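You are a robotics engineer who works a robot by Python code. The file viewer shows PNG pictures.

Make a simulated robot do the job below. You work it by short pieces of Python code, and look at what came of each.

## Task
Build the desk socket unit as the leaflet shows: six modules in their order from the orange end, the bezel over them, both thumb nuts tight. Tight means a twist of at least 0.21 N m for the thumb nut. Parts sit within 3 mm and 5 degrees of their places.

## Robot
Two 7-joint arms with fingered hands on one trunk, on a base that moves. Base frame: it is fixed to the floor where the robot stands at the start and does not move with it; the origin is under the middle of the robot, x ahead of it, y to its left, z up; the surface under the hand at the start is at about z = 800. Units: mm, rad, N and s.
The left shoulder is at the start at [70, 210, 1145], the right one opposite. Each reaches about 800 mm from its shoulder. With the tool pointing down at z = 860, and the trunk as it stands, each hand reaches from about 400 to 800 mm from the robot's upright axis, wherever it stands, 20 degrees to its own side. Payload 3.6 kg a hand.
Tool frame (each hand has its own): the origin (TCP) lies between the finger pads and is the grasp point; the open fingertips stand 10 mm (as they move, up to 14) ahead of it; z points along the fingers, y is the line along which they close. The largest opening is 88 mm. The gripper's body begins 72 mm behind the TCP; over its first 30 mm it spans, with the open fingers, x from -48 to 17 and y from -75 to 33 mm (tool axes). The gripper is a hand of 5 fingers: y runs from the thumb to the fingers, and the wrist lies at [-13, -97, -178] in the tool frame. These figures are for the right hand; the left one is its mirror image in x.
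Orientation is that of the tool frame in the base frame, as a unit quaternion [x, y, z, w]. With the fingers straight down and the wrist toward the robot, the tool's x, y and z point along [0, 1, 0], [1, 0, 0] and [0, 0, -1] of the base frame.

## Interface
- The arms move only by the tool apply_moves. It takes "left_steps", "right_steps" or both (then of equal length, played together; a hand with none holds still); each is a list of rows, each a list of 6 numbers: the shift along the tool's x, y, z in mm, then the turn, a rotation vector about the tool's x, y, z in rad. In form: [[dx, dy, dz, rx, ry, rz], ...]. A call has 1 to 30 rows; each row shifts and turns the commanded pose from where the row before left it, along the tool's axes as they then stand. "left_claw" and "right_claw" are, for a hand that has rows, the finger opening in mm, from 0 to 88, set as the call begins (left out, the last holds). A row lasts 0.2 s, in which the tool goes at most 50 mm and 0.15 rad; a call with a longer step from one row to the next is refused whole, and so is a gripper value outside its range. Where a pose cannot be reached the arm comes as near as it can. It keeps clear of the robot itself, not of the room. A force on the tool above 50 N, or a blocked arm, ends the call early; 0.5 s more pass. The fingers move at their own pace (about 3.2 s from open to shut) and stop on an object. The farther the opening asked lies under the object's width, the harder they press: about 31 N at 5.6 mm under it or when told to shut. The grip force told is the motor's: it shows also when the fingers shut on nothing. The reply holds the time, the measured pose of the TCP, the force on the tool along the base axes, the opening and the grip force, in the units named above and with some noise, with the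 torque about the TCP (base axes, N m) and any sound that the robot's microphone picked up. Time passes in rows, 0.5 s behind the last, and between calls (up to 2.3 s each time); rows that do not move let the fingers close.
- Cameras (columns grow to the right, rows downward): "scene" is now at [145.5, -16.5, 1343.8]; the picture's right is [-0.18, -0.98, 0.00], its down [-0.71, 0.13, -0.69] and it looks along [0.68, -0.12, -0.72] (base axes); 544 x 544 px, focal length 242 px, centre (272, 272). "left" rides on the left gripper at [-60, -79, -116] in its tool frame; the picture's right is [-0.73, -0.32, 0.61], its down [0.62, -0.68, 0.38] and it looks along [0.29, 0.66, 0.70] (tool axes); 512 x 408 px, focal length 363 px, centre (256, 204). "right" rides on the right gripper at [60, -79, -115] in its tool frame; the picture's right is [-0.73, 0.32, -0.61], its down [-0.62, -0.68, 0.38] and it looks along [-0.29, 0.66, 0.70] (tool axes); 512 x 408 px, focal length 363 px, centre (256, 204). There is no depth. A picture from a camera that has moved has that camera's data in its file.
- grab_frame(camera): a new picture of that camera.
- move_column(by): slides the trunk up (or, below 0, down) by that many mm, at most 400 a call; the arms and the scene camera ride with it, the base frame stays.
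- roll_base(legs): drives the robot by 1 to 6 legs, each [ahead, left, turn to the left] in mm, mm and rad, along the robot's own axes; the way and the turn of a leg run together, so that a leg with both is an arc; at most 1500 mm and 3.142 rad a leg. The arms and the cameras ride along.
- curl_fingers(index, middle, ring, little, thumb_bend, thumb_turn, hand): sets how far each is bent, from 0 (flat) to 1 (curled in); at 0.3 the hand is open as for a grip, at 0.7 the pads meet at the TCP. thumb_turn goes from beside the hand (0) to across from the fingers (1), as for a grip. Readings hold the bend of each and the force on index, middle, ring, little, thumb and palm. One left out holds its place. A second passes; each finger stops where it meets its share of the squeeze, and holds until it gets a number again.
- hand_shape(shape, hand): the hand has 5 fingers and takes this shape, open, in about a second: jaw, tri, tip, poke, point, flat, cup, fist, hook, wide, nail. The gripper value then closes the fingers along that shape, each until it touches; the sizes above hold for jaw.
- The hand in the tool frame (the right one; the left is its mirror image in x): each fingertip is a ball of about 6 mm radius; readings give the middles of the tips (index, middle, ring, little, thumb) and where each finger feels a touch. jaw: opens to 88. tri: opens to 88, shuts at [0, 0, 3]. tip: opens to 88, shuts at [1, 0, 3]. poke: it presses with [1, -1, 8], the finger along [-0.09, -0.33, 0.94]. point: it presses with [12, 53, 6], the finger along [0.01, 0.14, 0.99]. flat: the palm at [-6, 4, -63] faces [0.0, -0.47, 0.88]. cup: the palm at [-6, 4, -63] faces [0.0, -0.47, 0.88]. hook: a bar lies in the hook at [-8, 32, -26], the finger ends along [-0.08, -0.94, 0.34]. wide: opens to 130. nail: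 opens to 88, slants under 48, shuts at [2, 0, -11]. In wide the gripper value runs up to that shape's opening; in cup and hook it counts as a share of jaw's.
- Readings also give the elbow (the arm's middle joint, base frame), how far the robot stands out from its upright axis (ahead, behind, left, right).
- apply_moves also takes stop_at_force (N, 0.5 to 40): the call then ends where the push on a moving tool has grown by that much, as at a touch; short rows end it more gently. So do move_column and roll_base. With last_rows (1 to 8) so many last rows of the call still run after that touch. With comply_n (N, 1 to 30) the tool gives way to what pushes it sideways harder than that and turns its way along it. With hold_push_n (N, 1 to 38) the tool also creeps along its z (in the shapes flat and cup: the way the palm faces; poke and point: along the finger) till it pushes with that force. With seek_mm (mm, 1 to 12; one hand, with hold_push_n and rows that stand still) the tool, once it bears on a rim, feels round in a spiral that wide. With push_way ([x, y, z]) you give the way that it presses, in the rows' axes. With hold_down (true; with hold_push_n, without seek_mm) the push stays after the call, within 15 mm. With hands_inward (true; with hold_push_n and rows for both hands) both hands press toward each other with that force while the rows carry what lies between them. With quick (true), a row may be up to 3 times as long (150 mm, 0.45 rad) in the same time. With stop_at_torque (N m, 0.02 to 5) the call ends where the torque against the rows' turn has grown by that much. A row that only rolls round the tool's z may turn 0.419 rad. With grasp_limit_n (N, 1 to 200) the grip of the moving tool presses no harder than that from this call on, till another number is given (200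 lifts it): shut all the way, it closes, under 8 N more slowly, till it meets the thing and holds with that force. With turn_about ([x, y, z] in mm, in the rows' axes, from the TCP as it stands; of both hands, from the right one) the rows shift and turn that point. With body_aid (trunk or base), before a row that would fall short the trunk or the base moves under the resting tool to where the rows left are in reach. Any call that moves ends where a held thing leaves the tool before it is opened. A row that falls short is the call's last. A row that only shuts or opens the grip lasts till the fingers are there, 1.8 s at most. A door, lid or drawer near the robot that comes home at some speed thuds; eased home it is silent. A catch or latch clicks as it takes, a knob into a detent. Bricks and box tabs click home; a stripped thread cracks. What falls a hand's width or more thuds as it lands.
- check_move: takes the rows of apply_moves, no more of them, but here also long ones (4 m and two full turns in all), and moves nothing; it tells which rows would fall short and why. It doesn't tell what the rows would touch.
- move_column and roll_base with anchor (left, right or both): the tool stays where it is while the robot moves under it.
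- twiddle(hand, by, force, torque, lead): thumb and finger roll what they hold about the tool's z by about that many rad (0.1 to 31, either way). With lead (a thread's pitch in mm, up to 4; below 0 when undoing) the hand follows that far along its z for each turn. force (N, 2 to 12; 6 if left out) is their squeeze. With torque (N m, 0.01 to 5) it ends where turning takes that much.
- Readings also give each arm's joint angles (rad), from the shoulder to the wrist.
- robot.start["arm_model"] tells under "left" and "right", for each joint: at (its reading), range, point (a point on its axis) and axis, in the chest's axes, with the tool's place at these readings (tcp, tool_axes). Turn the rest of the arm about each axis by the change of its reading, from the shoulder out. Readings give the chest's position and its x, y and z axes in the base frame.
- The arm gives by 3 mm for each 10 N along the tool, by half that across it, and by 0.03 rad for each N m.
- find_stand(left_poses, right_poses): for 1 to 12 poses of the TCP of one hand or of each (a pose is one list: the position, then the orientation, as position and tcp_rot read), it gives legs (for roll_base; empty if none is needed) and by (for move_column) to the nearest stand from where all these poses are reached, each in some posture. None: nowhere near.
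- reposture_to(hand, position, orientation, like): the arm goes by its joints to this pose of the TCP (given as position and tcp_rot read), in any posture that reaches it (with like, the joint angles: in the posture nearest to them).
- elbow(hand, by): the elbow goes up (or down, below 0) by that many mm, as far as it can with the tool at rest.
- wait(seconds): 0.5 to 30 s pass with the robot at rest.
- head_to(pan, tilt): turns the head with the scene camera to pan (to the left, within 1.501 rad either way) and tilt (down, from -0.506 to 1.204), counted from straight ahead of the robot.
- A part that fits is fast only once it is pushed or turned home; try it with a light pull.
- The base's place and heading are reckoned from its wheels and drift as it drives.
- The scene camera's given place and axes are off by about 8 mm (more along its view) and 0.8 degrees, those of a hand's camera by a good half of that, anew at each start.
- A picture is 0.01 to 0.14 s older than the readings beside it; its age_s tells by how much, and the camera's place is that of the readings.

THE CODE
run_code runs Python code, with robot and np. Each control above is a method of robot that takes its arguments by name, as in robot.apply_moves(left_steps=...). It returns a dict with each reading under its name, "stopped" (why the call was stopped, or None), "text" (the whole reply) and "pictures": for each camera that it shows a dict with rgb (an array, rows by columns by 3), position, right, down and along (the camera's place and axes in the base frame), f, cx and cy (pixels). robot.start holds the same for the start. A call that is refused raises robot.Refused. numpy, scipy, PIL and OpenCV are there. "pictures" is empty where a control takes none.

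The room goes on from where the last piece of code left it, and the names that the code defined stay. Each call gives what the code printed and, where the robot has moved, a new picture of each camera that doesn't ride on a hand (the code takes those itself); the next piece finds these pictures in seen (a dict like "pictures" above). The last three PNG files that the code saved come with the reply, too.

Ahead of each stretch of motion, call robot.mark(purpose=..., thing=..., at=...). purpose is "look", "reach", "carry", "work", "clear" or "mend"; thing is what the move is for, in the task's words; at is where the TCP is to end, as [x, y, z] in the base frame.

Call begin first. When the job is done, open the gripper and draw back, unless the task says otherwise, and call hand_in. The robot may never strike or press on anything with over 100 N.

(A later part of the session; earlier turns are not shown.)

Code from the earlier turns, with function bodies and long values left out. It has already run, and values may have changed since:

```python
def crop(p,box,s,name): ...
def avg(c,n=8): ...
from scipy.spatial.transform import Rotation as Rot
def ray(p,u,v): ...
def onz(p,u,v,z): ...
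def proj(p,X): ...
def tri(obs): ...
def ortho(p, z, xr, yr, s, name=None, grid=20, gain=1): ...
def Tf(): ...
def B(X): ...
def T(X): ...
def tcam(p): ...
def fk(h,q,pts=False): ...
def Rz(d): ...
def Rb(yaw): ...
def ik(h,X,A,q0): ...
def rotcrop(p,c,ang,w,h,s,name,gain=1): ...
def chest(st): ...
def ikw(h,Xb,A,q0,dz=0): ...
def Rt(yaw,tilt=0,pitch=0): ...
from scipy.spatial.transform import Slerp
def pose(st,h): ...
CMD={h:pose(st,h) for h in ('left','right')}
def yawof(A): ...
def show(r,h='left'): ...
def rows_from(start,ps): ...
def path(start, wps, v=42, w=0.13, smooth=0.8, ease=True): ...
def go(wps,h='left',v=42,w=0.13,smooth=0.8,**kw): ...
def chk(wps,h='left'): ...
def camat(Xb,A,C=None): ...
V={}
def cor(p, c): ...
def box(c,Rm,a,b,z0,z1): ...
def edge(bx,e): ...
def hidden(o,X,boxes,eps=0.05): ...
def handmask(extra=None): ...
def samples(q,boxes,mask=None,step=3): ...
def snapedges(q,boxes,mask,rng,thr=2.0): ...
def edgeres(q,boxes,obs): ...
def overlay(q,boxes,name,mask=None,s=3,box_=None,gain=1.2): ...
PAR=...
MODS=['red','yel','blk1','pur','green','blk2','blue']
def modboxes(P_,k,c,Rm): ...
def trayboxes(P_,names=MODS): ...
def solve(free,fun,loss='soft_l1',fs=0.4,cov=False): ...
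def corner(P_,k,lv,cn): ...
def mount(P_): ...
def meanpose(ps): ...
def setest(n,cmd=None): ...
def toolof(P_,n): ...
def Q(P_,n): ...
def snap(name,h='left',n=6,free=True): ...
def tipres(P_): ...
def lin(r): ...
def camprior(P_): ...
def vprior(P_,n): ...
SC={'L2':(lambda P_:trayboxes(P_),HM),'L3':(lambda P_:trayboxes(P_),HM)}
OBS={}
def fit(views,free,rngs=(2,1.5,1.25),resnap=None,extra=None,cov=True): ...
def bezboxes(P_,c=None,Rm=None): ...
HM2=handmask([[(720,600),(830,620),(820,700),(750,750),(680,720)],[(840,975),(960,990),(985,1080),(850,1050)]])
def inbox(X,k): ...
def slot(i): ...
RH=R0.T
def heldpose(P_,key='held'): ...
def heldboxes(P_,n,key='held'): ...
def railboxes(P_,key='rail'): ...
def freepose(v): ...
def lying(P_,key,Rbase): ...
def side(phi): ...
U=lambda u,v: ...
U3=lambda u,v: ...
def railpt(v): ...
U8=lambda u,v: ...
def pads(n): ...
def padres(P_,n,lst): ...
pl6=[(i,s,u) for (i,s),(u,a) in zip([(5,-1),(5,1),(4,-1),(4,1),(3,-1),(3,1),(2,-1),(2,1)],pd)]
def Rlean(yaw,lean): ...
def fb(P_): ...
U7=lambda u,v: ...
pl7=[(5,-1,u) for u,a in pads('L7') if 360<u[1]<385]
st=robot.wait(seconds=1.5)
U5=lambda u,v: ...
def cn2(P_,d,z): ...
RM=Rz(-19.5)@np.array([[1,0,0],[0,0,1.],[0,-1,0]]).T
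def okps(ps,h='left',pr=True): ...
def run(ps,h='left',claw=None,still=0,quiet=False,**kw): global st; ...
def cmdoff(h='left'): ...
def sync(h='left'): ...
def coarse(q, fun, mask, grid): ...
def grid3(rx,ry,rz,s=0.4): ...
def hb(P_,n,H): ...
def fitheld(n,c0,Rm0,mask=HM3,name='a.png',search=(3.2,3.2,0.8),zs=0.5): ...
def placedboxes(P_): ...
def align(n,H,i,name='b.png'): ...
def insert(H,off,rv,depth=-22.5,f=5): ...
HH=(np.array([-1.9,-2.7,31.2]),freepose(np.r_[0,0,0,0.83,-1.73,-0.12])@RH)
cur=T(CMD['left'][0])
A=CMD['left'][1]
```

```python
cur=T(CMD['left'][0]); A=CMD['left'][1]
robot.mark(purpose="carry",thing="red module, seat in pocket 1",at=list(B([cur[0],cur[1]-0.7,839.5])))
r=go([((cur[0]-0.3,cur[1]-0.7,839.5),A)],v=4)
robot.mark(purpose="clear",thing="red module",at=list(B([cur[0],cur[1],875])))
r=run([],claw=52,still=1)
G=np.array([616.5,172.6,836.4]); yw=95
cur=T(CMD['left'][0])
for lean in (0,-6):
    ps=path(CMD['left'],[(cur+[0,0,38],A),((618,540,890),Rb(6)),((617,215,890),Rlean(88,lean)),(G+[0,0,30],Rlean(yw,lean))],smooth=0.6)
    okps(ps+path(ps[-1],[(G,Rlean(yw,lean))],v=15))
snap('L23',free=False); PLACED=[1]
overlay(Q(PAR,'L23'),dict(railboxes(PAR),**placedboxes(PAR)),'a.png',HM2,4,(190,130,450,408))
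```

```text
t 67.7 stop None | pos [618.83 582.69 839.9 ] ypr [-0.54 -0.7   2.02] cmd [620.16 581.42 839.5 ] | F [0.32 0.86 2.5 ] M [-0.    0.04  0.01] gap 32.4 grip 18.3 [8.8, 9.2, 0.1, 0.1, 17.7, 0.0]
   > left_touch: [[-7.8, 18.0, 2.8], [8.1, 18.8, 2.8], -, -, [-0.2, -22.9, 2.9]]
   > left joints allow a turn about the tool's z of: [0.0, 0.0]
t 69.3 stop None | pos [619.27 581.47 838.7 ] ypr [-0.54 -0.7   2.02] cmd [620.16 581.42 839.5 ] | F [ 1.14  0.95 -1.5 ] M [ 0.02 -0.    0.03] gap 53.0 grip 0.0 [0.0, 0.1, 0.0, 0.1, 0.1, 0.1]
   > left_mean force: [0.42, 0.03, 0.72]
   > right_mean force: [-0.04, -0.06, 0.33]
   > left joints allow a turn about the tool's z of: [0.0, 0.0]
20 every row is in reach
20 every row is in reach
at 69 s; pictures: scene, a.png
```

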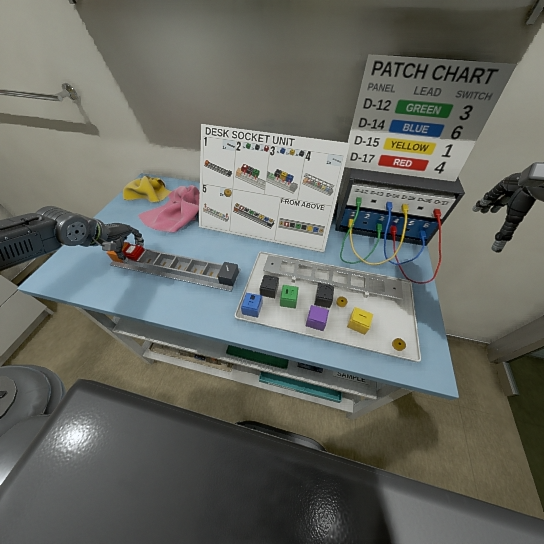

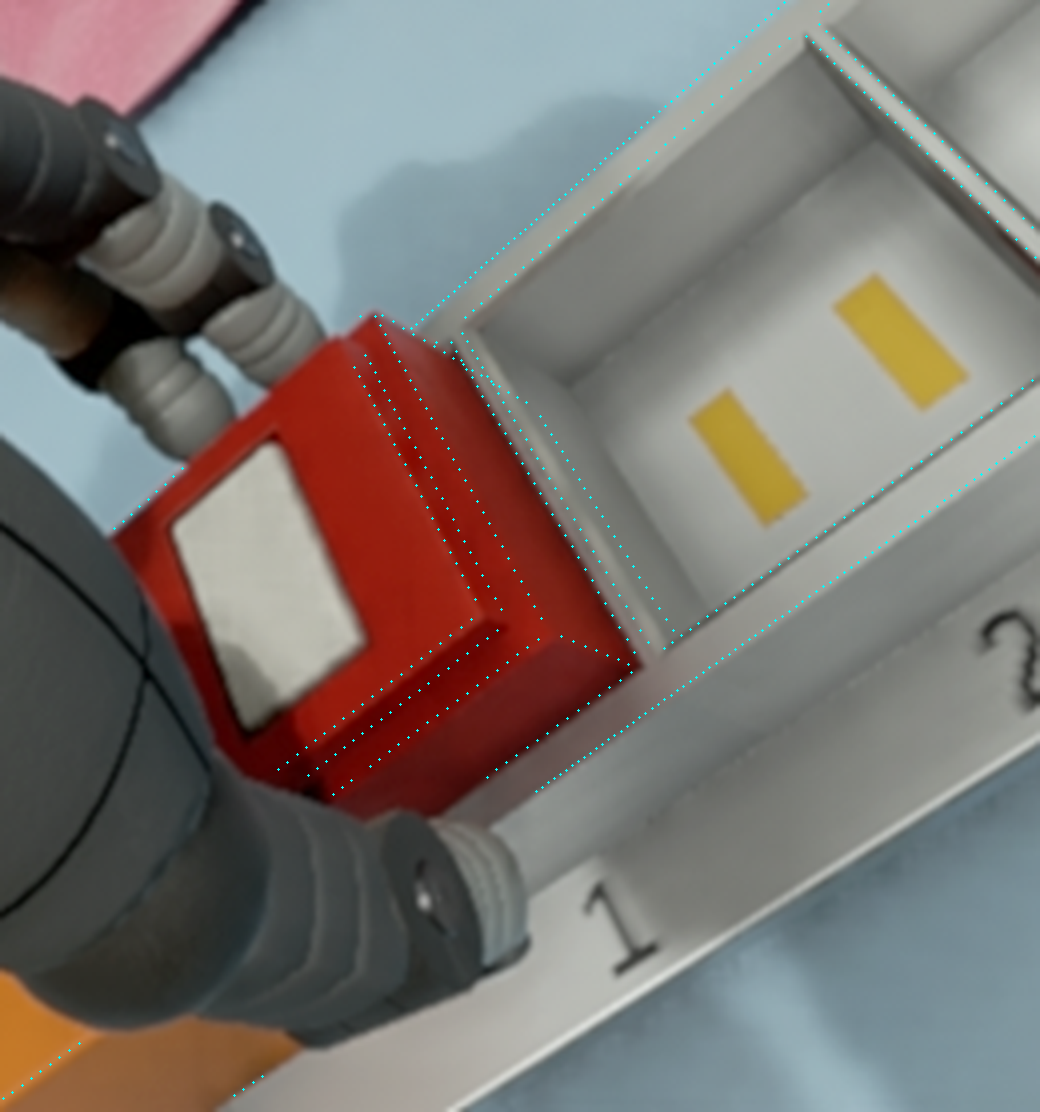

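```python
robot.mark(purpose="reach",thing="black module",at=list(B(G)))
r=go([(cur+[0,0,38],A),((618,540,890),Rb(6)),((617,215,890),Rb(88)),(G+[0,0,26],Rb(yw))],smooth=0.6,claw=50)
print(st['left_joint angles'],st['left_fingertips']); snap('L24')
TRAY=['yel','blk1','pur','green','blk2','blue']
def look(n,names,name='a.png',rail=True):
    SC[n]=(lambda P_,names=list(names):dict(trayboxes(P_,names),**(railboxes(P_) if rail else {})),HM2)
    d=coarse(Q(PAR,n),lambda:SC[n][0](PAR),HM2,grid3(4,4,2.4)); PAR['d'+n][:3]-=d
    for rng in (1.5,1.25,1):
        OBS[n]=snapedges(Q(PAR,n),SC[n][0](PAR),HM2,rng)
        solve(['d'+n],lambda P_:np.r_[edgeres(Q(P_,n),SC[n][0](P_),OBS[n])*2,vprior(P_,n)*0.3],fs=0.6,cov=rng==1)
    overlay(Q(PAR,n),SC[n][0](PAR),name,HM2,2.5)
    e=toolof(PAR,n)[0]-T(CMD['left'][0]); print('hand - command',e); return e
e=look('L24',['green','blk2','blue'])
```

```text
t 74.1 stop None | pos [615.42 173.66 857.9 ] ypr [94.48 -0.25  0.73] cmd [616.5 172.6 862.4] | F [-0.34 -0.23  0.4 ] M [ 0.04  0.01 -0.01] gap 49.7 grip 0.1 [0.0, 0.0, 0.0, 0.0, 0.0, 0.0]
   > left joints allow a turn about the tool's z of: [2.443, -0.349]
[1.941, 0.047, -2.445, 1.59, 1.894, -1.407, 2.899] [[-7.5, 31.9, 3.6], [8.0, 31.0, 2.7], [20.6, -6.1, -46.2], [29.4, -7.0, -51.7], [0.1, -32.5, 2.1]]
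dL24 [-1.1  -0.19 -2.6  -1.03  7.28 -4.15] +- [0.09 0.07 0.2  0.96 1.41 0.49]
n 608 median 0.36378132975796884 rms 0.6748646121557296
hand - command [-1.75  1.16 -5.98]
at 74 s; pictures: scene, a.png
```

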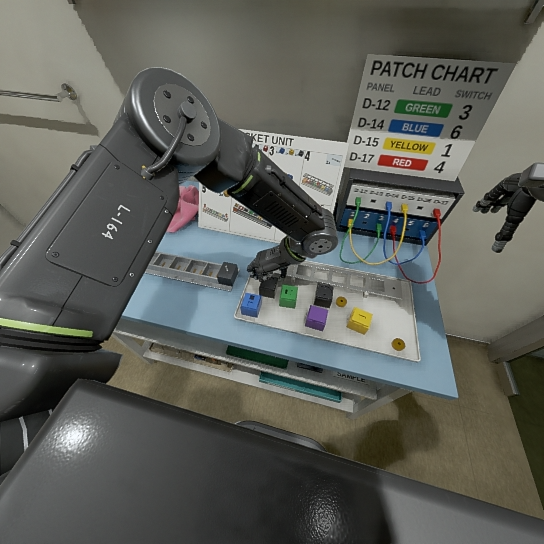

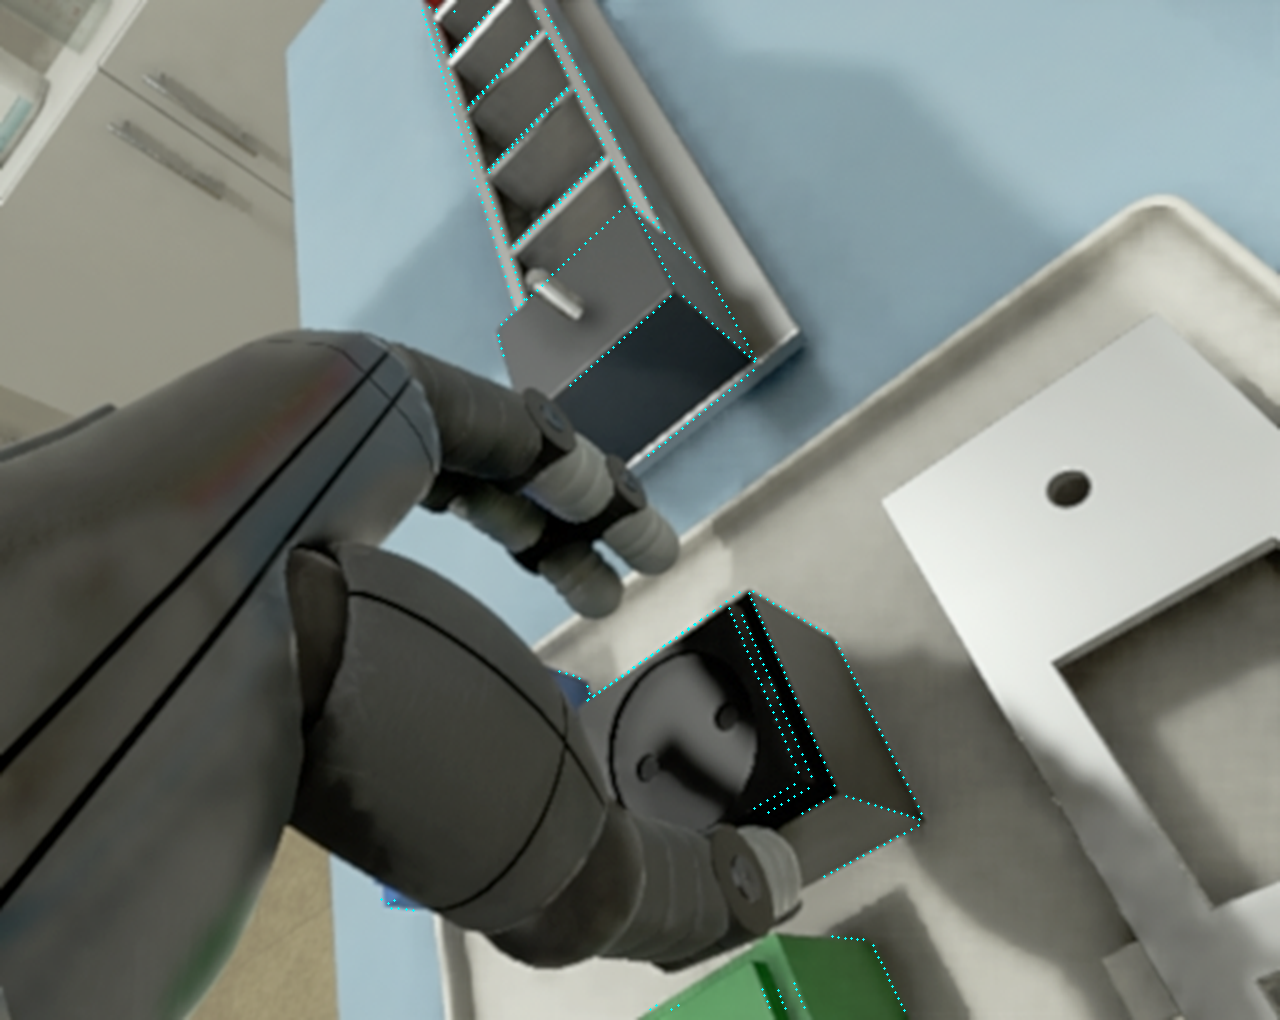

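```python
print(cmdoff()); dsave=toolof(PAR,'L24'); setest('L24'); PAR['dL24'][:3]=dsave[0]-V['L24']['est'][0]; PAR['dL24'][3:]=1000*Rot.from_matrix(dsave[1]@V['L24']['est'][1].T).as_rotvec()
SC['L12']=(lambda P_:dict(railboxes(P_),**modboxes(P_,'red',*lying(P_,'redf',RM))),HM2)
gl=[('L24','green','t','FL',757/2.5,962/2.5),('L24','green','m','FL',773/2.5,935/2.5),('L24','green','b','FL',873/2.5,940/2.5)]
ex=lambda P_:np.r_[lin(padres(P_,'L6',pl6)*5),lin(padres(P_,'L7',pl7)*5),lin(np.array([P_['rdim'][9]-82]))*10,lin(np.concatenate([proj(Q(P_,n),corner(P_,k,lv,c_))-[u,v] for n,k,lv,c_,u,v in gl])*2)]
views=['L2','L3','L4','L6','L7','L12','L24']
fit(views,['cam','dims','ztray','rail','rdim','pad','redf']+['d'+n for n in views]+MODS,rngs=(2,1.5,1.25),resnap=['L24','L7','L12'],extra=ex)
overlay(Q(PAR,'L24'),SC['L24'][0](PAR),'a.png',HM2,3)
X,A=toolof(PAR,'L24'); print(X,yawof(Tf()@A),[X+A@np.array(t) for t in st['left_fingertips']]); print(tipres(PAR))
```

```text
(array([-3.32, -0.46, -1.7 ]), array([0.5 , 0.49, 0.38]))
cam [-3.51 -3.98 -1.54 -5.92  0.83  3.31] +- [0.32 0.28 0.36 1.03 0.92 0.93]
dims [41.69 44.68 34.33 35.65 38.75  4.55] +- [0.06 0.06 0.08 0.07 0.08 0.05]
ztray [805.85] +- [0.5]
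rail [617.79 458.29 830.39   0.03] +- [0.38 0.35 0.49 0.07]
rdim [ 49.11  44.31  47.46  22.44  13.67  52.25  51.22 147.25 187.74  82.  ] +- [0.09 0.09 0.18 0.12 0.13 0.1  0.12 0.25 0.26 0.1 ]
pad [10.03] +- [0.05]
redf [529.47 460.8  822.99   0.26  -0.21  -1.11] +- [0.51 0.41 0.54 0.12 0.15 0.14]
dL2 [ 0.13  0.29 -0.1  -0.24 -0.06 -1.05] +- [0.26 0.24 0.29 1.02 1.14 0.82]
dL3 [-0.14 -0.11  0.06 -0.28  0.3  -0.66] +- [0.27 0.26 0.27 1.04 1.11 0.89]
dL4 [ 0.17 -0.06  0.13  0.49 -0.07 -0.24] +- [0.37 0.36 0.26 1.22 1.09 1.17]
dL6 [-0.27  0.05 -0.12 -0.6   0.59  1.1 ] +- [0.33 0.32 0.32 1.21 1.39 0.95]
dL7 [-0.14  0.44 -0.07  0.74  1.17  0.09] +- [0.28 0.3  0.24 0.97 1.11 0.79]
dL12 [ 0.31 -0.3   0.63 -0.71 -1.35 -0.42] +- [0.42 0.35 0.35 1.02 1.49 1.39]
dL24 [-0.06 -0.29 -0.48 -0.76  3.28  0.31] +- [0.37 0.39 0.25 1.07 1.37 0.84]
red [ 584.94 -123.65   82.04] +- [0.38 0.41 0.13]
yel [563.98 -62.99 -12.92] +- [0.33 0.35 0.12]
blk1 [613.38  28.79  90.36] +- [0.28 0.29 0.15]
pur [545.73  38.16  -4.36] +- [0.27 0.28 0.15]
green [589.12 115.73  93.95] +- [0.24 0.24 0.13]
blk2 [606.89 172.62  90.45] +- [0.23 0.23 0.12]
blue [542.   200.75  90.24] +- [0.24 0.23 0.18]
n 5972 median 0.1346886603651749 rms 0.4241688622951002
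[615.57 174.11 857.42] [94.5  -0.22  0.87] [array([620.49, 206.51, 853.83]), array([605.12, 204.39, 854.96]), array([596.24, 166.28, 903.9 ]), array([587.62, 164.68, 909.53]), array([617.99, 141.71, 855.19])]
[-1.04 -0.6   1.23 -2.51 -0.01 -0.96  0.66 -0.01 -0.05 -2.57 -0.02  0.65]
at 74 s; pictures: scene, a.png
```

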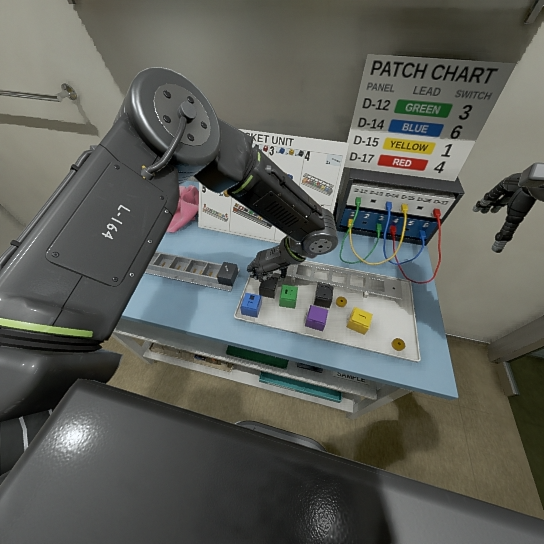

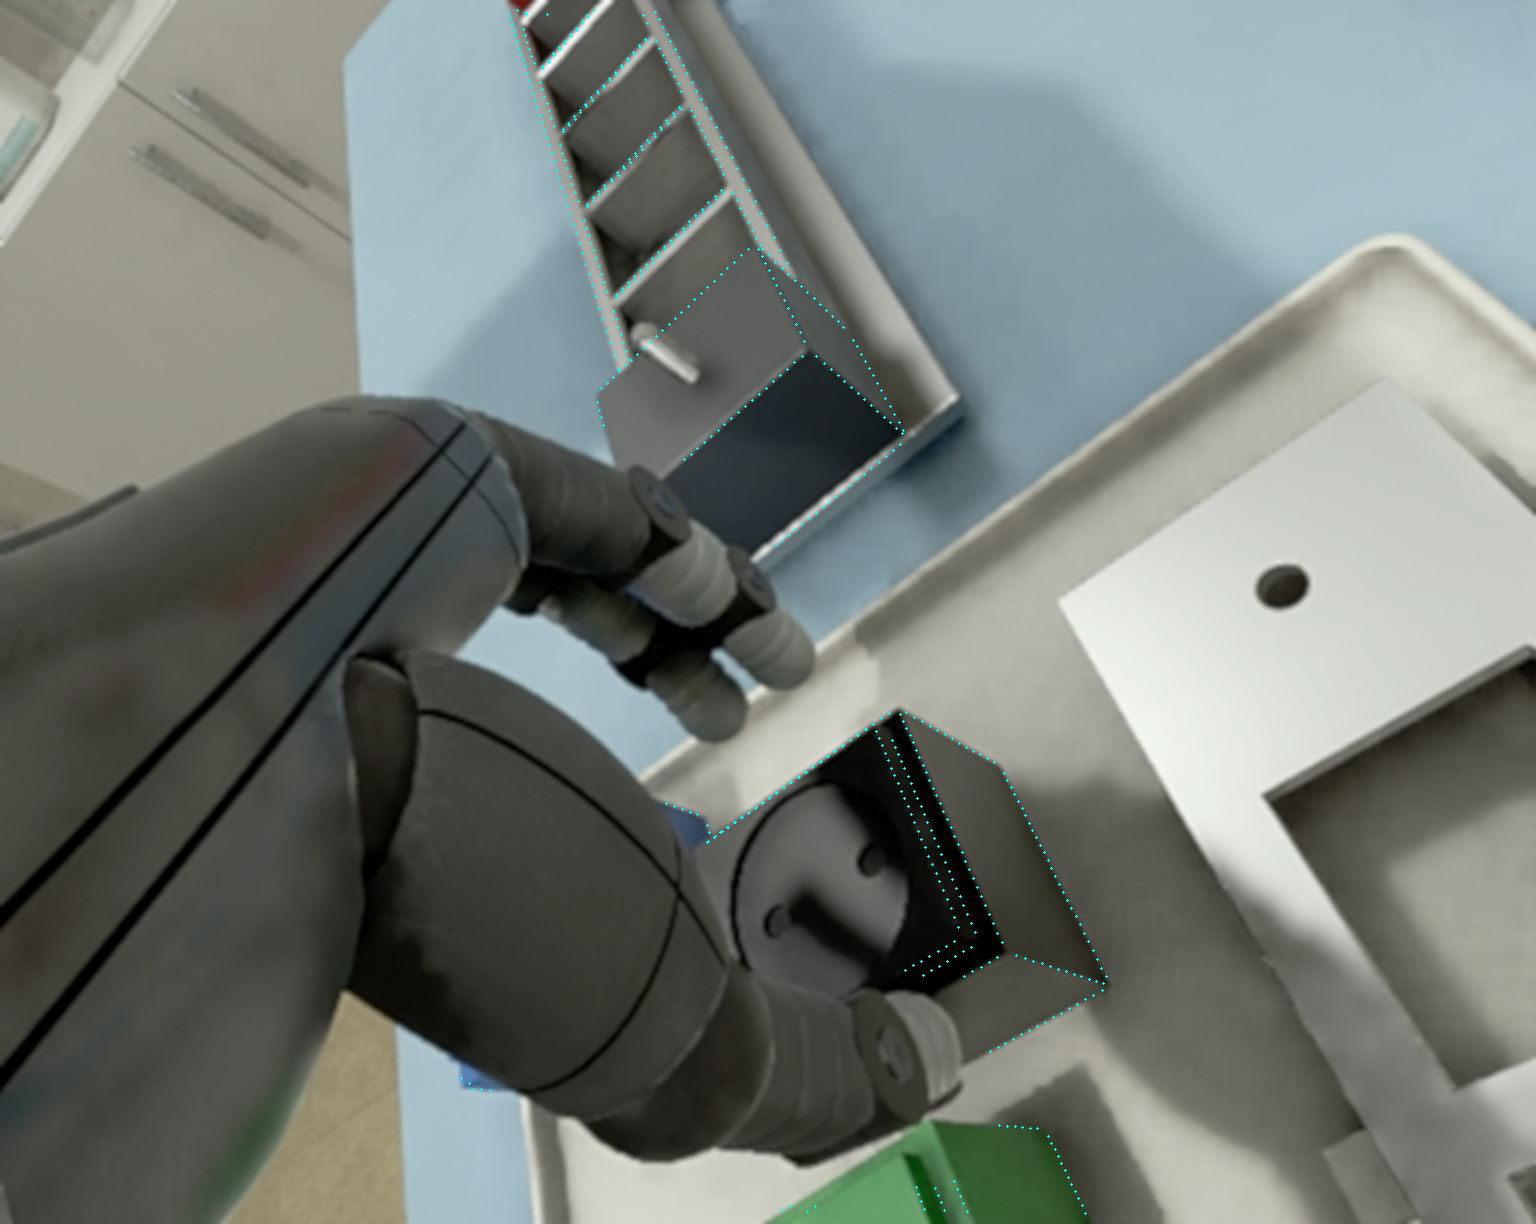

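```python
cur=T(CMD['left'][0]); A=CMD['left'][1]
r=go([(cur+[1.5,0,-6],A),(cur+[1.5,0,-21.5],A)],v=5,stop_at_force=4)
if not r['stopped']:
    r=run([],claw=0,still=1,grasp_limit_n=10)
snap('L25',free=False); X,A=toolof(PAR,'L25')
H=fitheld('L25',A.T@([*PAR['blk2'][:2],805.85]-X),A.T@Rz(PAR['blk2'][2])); print(H)
```

```text
t 75.8 stop None | pos [615.66 171.83 839.9 ] ypr [94.48 -0.25  0.73] cmd [618.  172.6 840.9] | F [-0.32  0.31  0.5 ] M [0.   0.   0.02] gap 49.7 grip 0.2 [0.1, 0.0, 0.0, 0.0, 0.0, 0.1]
   > left joints allow a turn about the tool's z of: [2.443, -0.349]
t 77.5 stop None | pos [615.51 171.67 839.6 ] ypr [94.48 -0.25  0.73] cmd [618.  172.6 840.9] | F [-0.26  0.44  0.  ] M [ 0.02 -0.    0.01] gap 36.1 grip 10.5 [4.5, 5.2, 0.1, 0.0, 9.7, 0.0]
   > left_mean force: [-0.09, 0.18, 0.19]
   > left_touch: [[-7.4, 20.1, 3.8], [6.8, 20.6, 3.1], -, -, [-0.7, -21.5, 2.2]]
   > right_mean force: [0.01, 0.08, 0.05]
   > left joints allow a turn about the tool's z of: [2.443, -0.349]
held (np.int64(100), array([ 7.49, -0.73, 33.24, -0.07, -0.18, -0.76]), 134)
(array([ 7.49, -0.73, 33.24]), array([[-0.06,  1.  ,  0.01],
       [ 1.  ,  0.06,  0.  ],
       [ 0.  ,  0.02, -1.  ]]))
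at 77 s; pictures: scene, a.png
```

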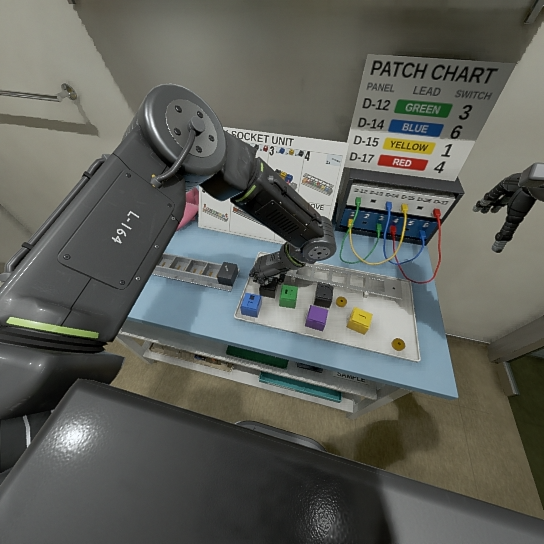

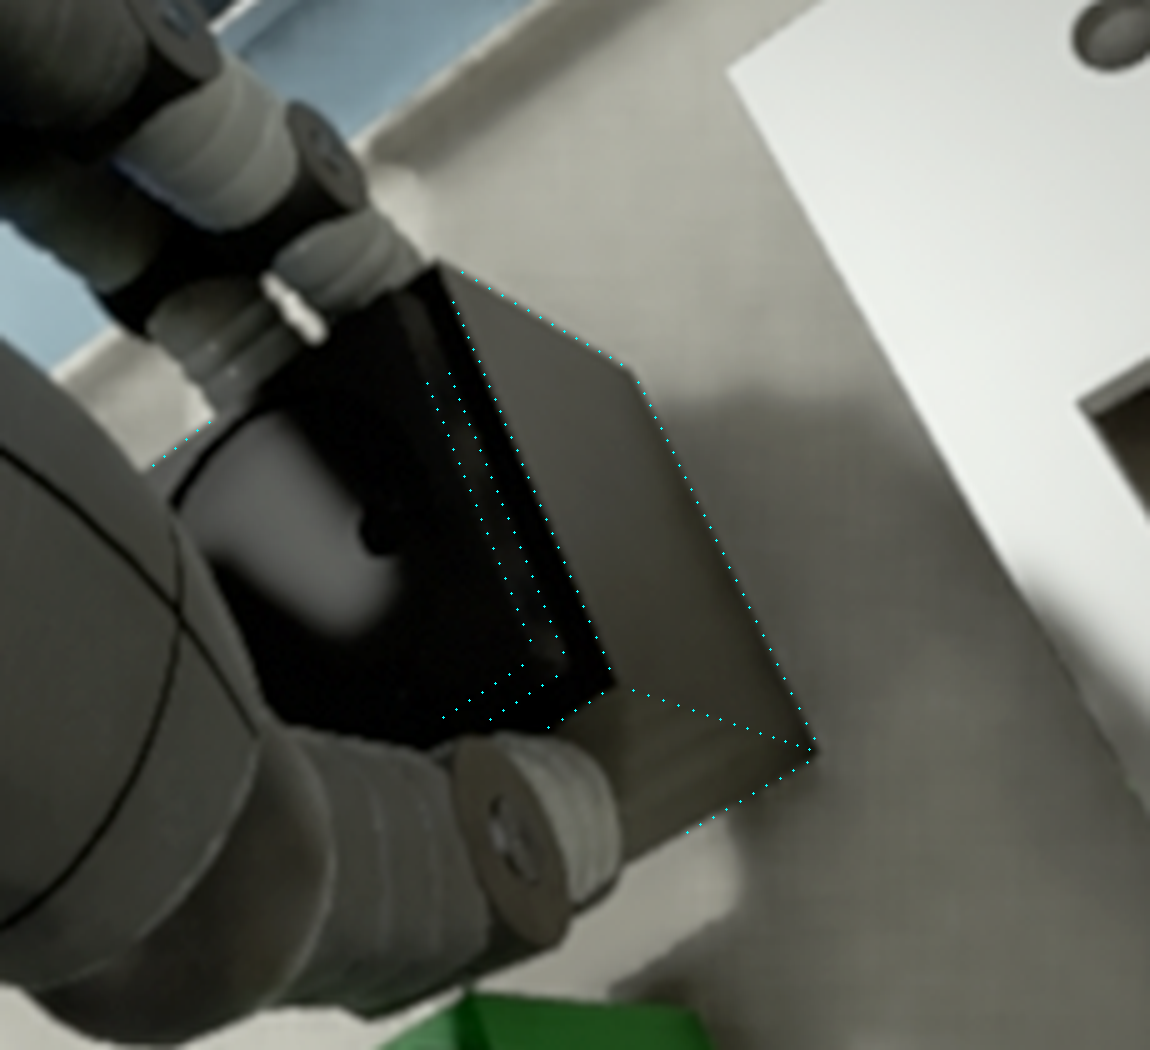

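```python
robot.mark(purpose="mend",thing="black module, deeper grip",at=list(B([616.5,172.5,835.5])))
cur=T(CMD['left'][0]); A=CMD['left'][1]
r=run([],claw=46,still=1,quiet=True)
r=go([(cur+[1.0,1.0,-4.3],A)],v=4)
r=run([],claw=0,still=1,grasp_limit_n=10)
snap('L25',free=False); X,A=toolof(PAR,'L25')
H=fitheld('L25',A.T@([*PAR['blk2'][:2],805.85]-X),A.T@Rz(PAR['blk2'][2])); print(H)
```

```text
t 79.9 stop None | pos [615.42 173.66 835.4 ] ypr [94.48 -0.25  0.73] cmd [619.  173.6 836.6] | F [-0.31 -0.32 -0.4 ] M [-0.04 -0.04  0.  ] gap 46.1 grip 0.1 [0.1, 0.0, 0.1, 0.0, 0.1, 0.1]
   > left joints allow a turn about the tool's z of: [2.443, -0.349]
t 81.4 stop None | pos [616.5 174.8 835.1] ypr [94.48 -0.25  0.73] cmd [619.  173.6 836.6] | F [-0.28 -0.1   1.3 ] M [0.03 0.   0.01] gap 36.0 grip 9.7 [5.0, 4.9, 0.0, 0.1, 10.0, 0.1]
   > left_mean force: [0.09, 0.13, 0.08]
   > left_touch: [[-7.6, 20.2, 3.6], [6.7, 19.9, 3.2], -, -, [-0.4, -22.6, 3.2]]
   > right_mean force: [-0.1, -0.17, -0.23]
   > left joints allow a turn about the tool's z of: [2.443, -0.349]
held (np.int64(100), array([ 8.19, -1.21, 29.  , -0.12, -0.01, -2.04]), 111)
(array([ 8.19, -1.21, 29.  ]), array([[-0.03,  1.  ,  0.01],
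       [ 1.  ,  0.03,  0.  ],
       [ 0.  ,  0.01, -1.  ]]))
at 81 s; pictures: scene, a.png
```

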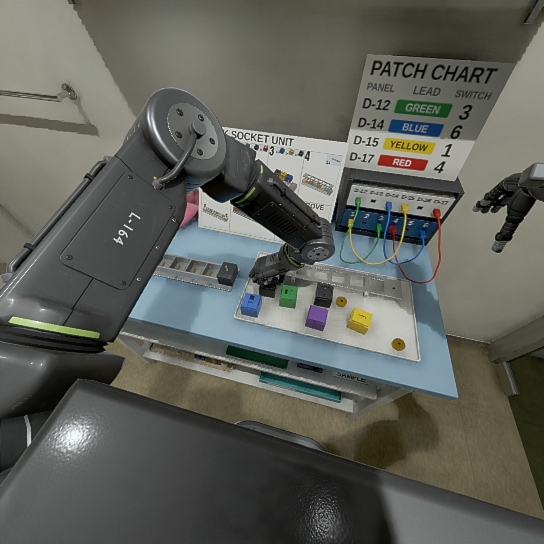

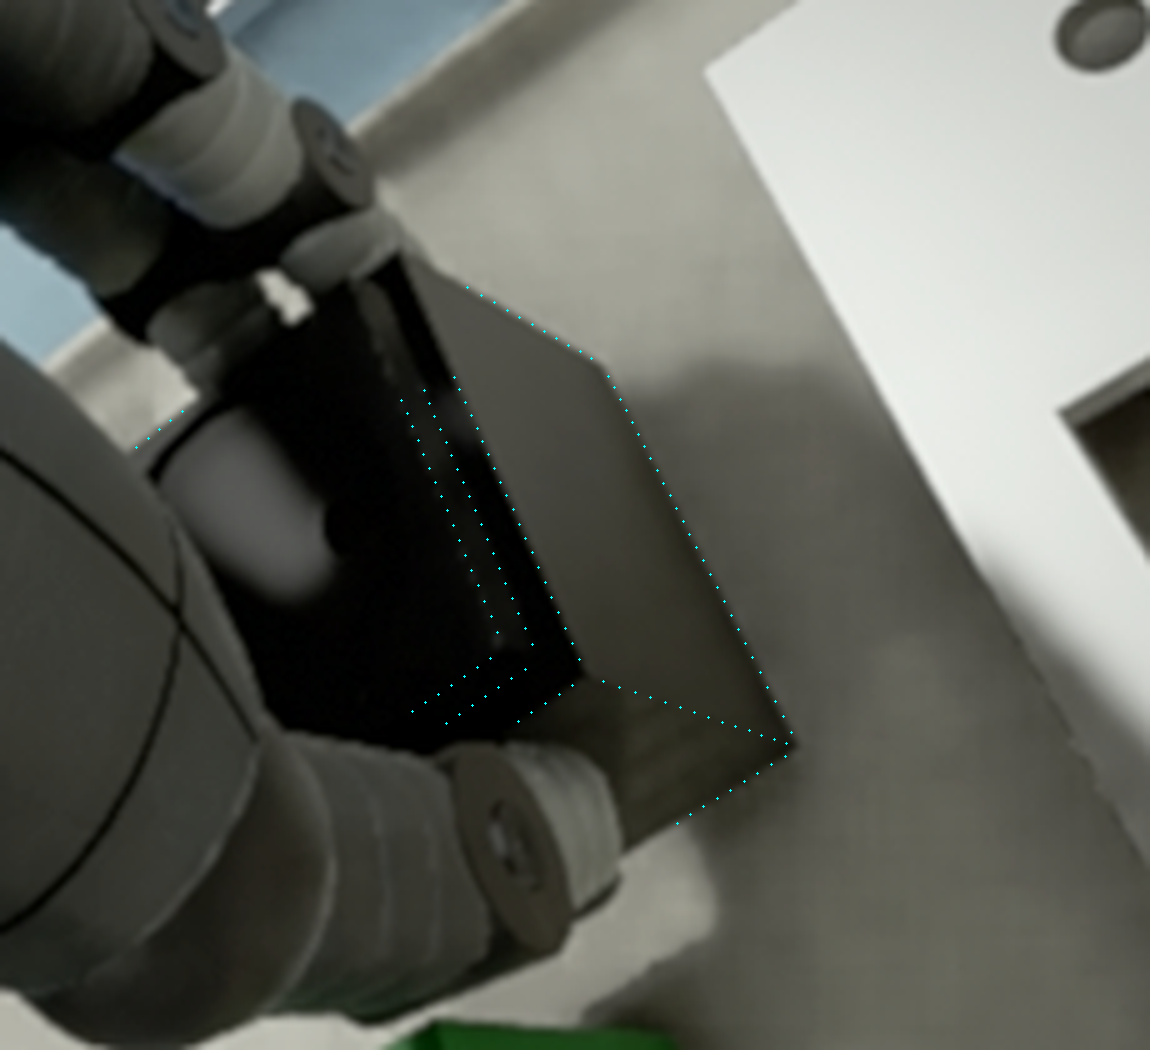

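```python
def hover(H,i,h=8):
    A=Tf()@Rz(PAR['rail'][3])@H[1].T; return slot(i)+[0,-0.8,h]-T(A@H[0]),A
def carry(H,i,name,n,zc=905):
    sync(); cur=T(CMD['left'][0]); A0=CMD['left'][1]; hv,A=hover(H,i)
    robot.mark(purpose="carry",thing="%s module to pocket %d"%(name,i),at=list(B(hv-[0,0,28])))
    sl=Slerp([0,1],Rot.from_matrix([A0,A])); u=(hv-cur)*[1,1,0]; Ld=np.linalg.norm(u); u/=Ld
    p1=cur+u*45; p1[2]=zc; p2=hv-u*min(40,max(hv[1]-335,4)); p2[2]=zc
    r=go([(cur+[0,0,50],sl(0.01).as_matrix()),(p1,sl(0.12).as_matrix()),(p2,sl(0.95).as_matrix()),(hv-u*3+[0,0,18],A),(hv,A)],v=36,w=0.12,smooth=0.6)
    snap(n); return r
r=carry(H,2,'black','L26')
H=fitheld('L26',H[0],H[1],search=(2,2,0.8)); off,rv=align('L26',H,2)
```

```text
t 86.2 stop None | pos [623.98 524.97 868.6 ] ypr [1.77 0.47 0.91] cmd [619.2  522.65 867.28] | F [ 0.38 -1.03  0.1 ] M [ 0.01  0.   -0.04] gap 35.9 grip 10.2 [5.1, 5.0, 0.1, 0.0, 10.0, 0.0]
   > left_touch: [[-8.1, 20.7, 3.6], [6.9, 19.8, 2.2], -, -, [-0.5, -22.6, 2.9]]
   > left joints allow a turn about the tool's z of: [1.571, -1.571]
held (np.int64(125), array([ 7.69, -2.06, 28.69,  0.69, -0.28, -0.45]), 141)
dL26 [ 0.84  0.34  1.28  4.49 -0.33  0.14] +- [0.07 0.06 0.12 1.38 2.55 0.77]
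n 548 median 0.18707779635017877 rms 0.43499988754995544
module base - pocket [ 3.5   1.3  11.03] turn needed (deg) [-0.02 -1.11 -0.26]
at 86 s; pictures: scene, a.png, b.png
```

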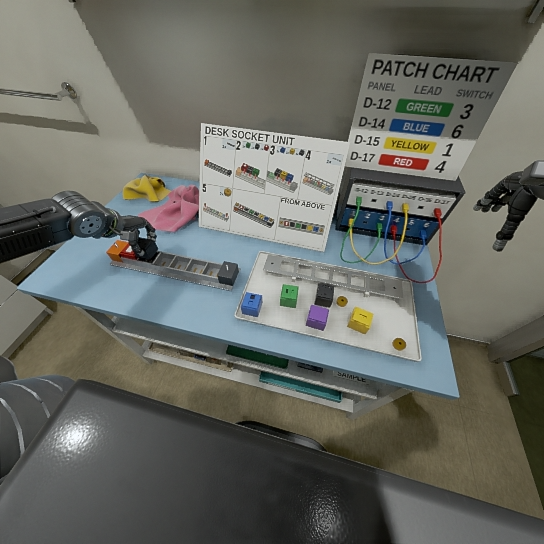

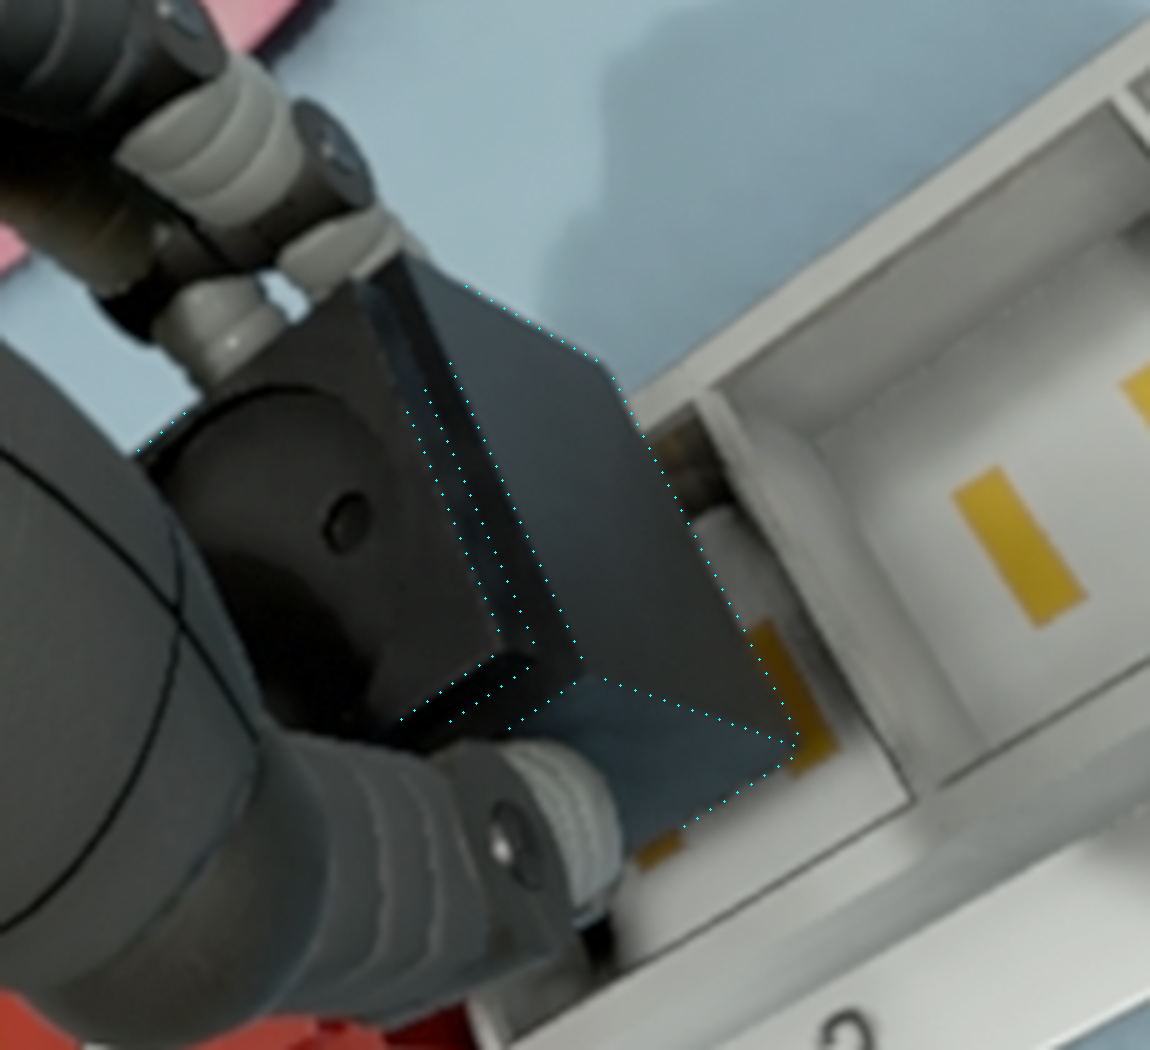

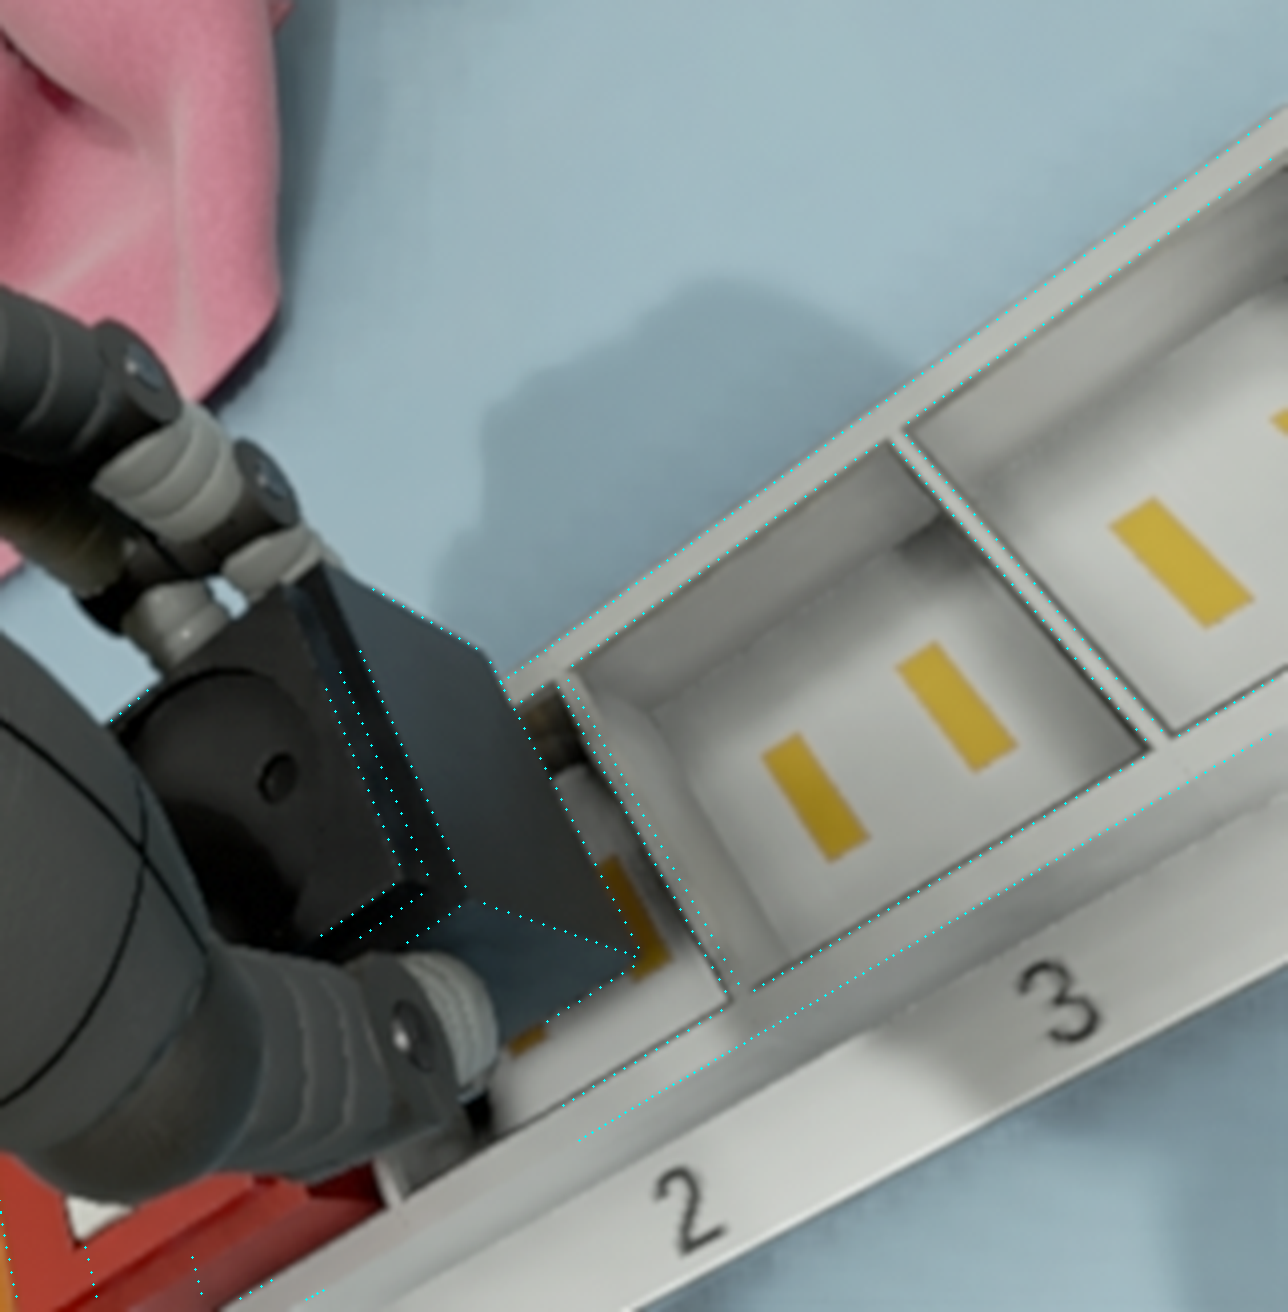

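```python
print(sync())
def insert(H,off,rv,depth=-20.7,f=9):
    X,A=CMD['left']; A2=Rot.from_rotvec(B(rv)).as_matrix()@A
    p=T(X+A@H[0]-A2@H[0])-[off[0],off[1],0]
    return go([(p+[0,0,-max(off[2]-5,0)],A2),(p+[0,0,depth-off[2]],A2)],v=4.5,w=0.02,smooth=0.4,stop_at_force=f)
r=insert(H,off,rv,-20.2)
snap('L27',free=False); off,rv=align('L27',H,2)
```

```text
[2.92 0.18 1.37]
t 88.4 stop None | pos [619.05 522.43 839.2 ] ypr [ 1.19 -0.55  1.16] cmd [618.03 521.53 837.47] | F [ 0.35 -0.09  3.4 ] M [ 0.02 -0.11  0.02] gap 37.0 grip 10.3 [5.6, 8.4, 0.0, 0.0, 9.8, 0.0]
   > left_touch: [[-7.2, 20.1, 3.8], [7.4, 21.0, 5.9], -, -, [0.0, -22.5, 2.0]]
   > left joints allow a turn about the tool's z of: [0.0, -1.92]
dL27 [-0.65 -0.2   0.47 -2.06  0.68  2.06] +- [0.05 0.03 0.1  1.12 1.45 0.61]
n 605 median 0.13759605159386765 rms 0.41075201893360347
module base - pocket [ -1.09  -1.42 -19.06] turn needed (deg) [ 0.03 -0.27  0.25]
at 88 s; pictures: scene, b.png
```

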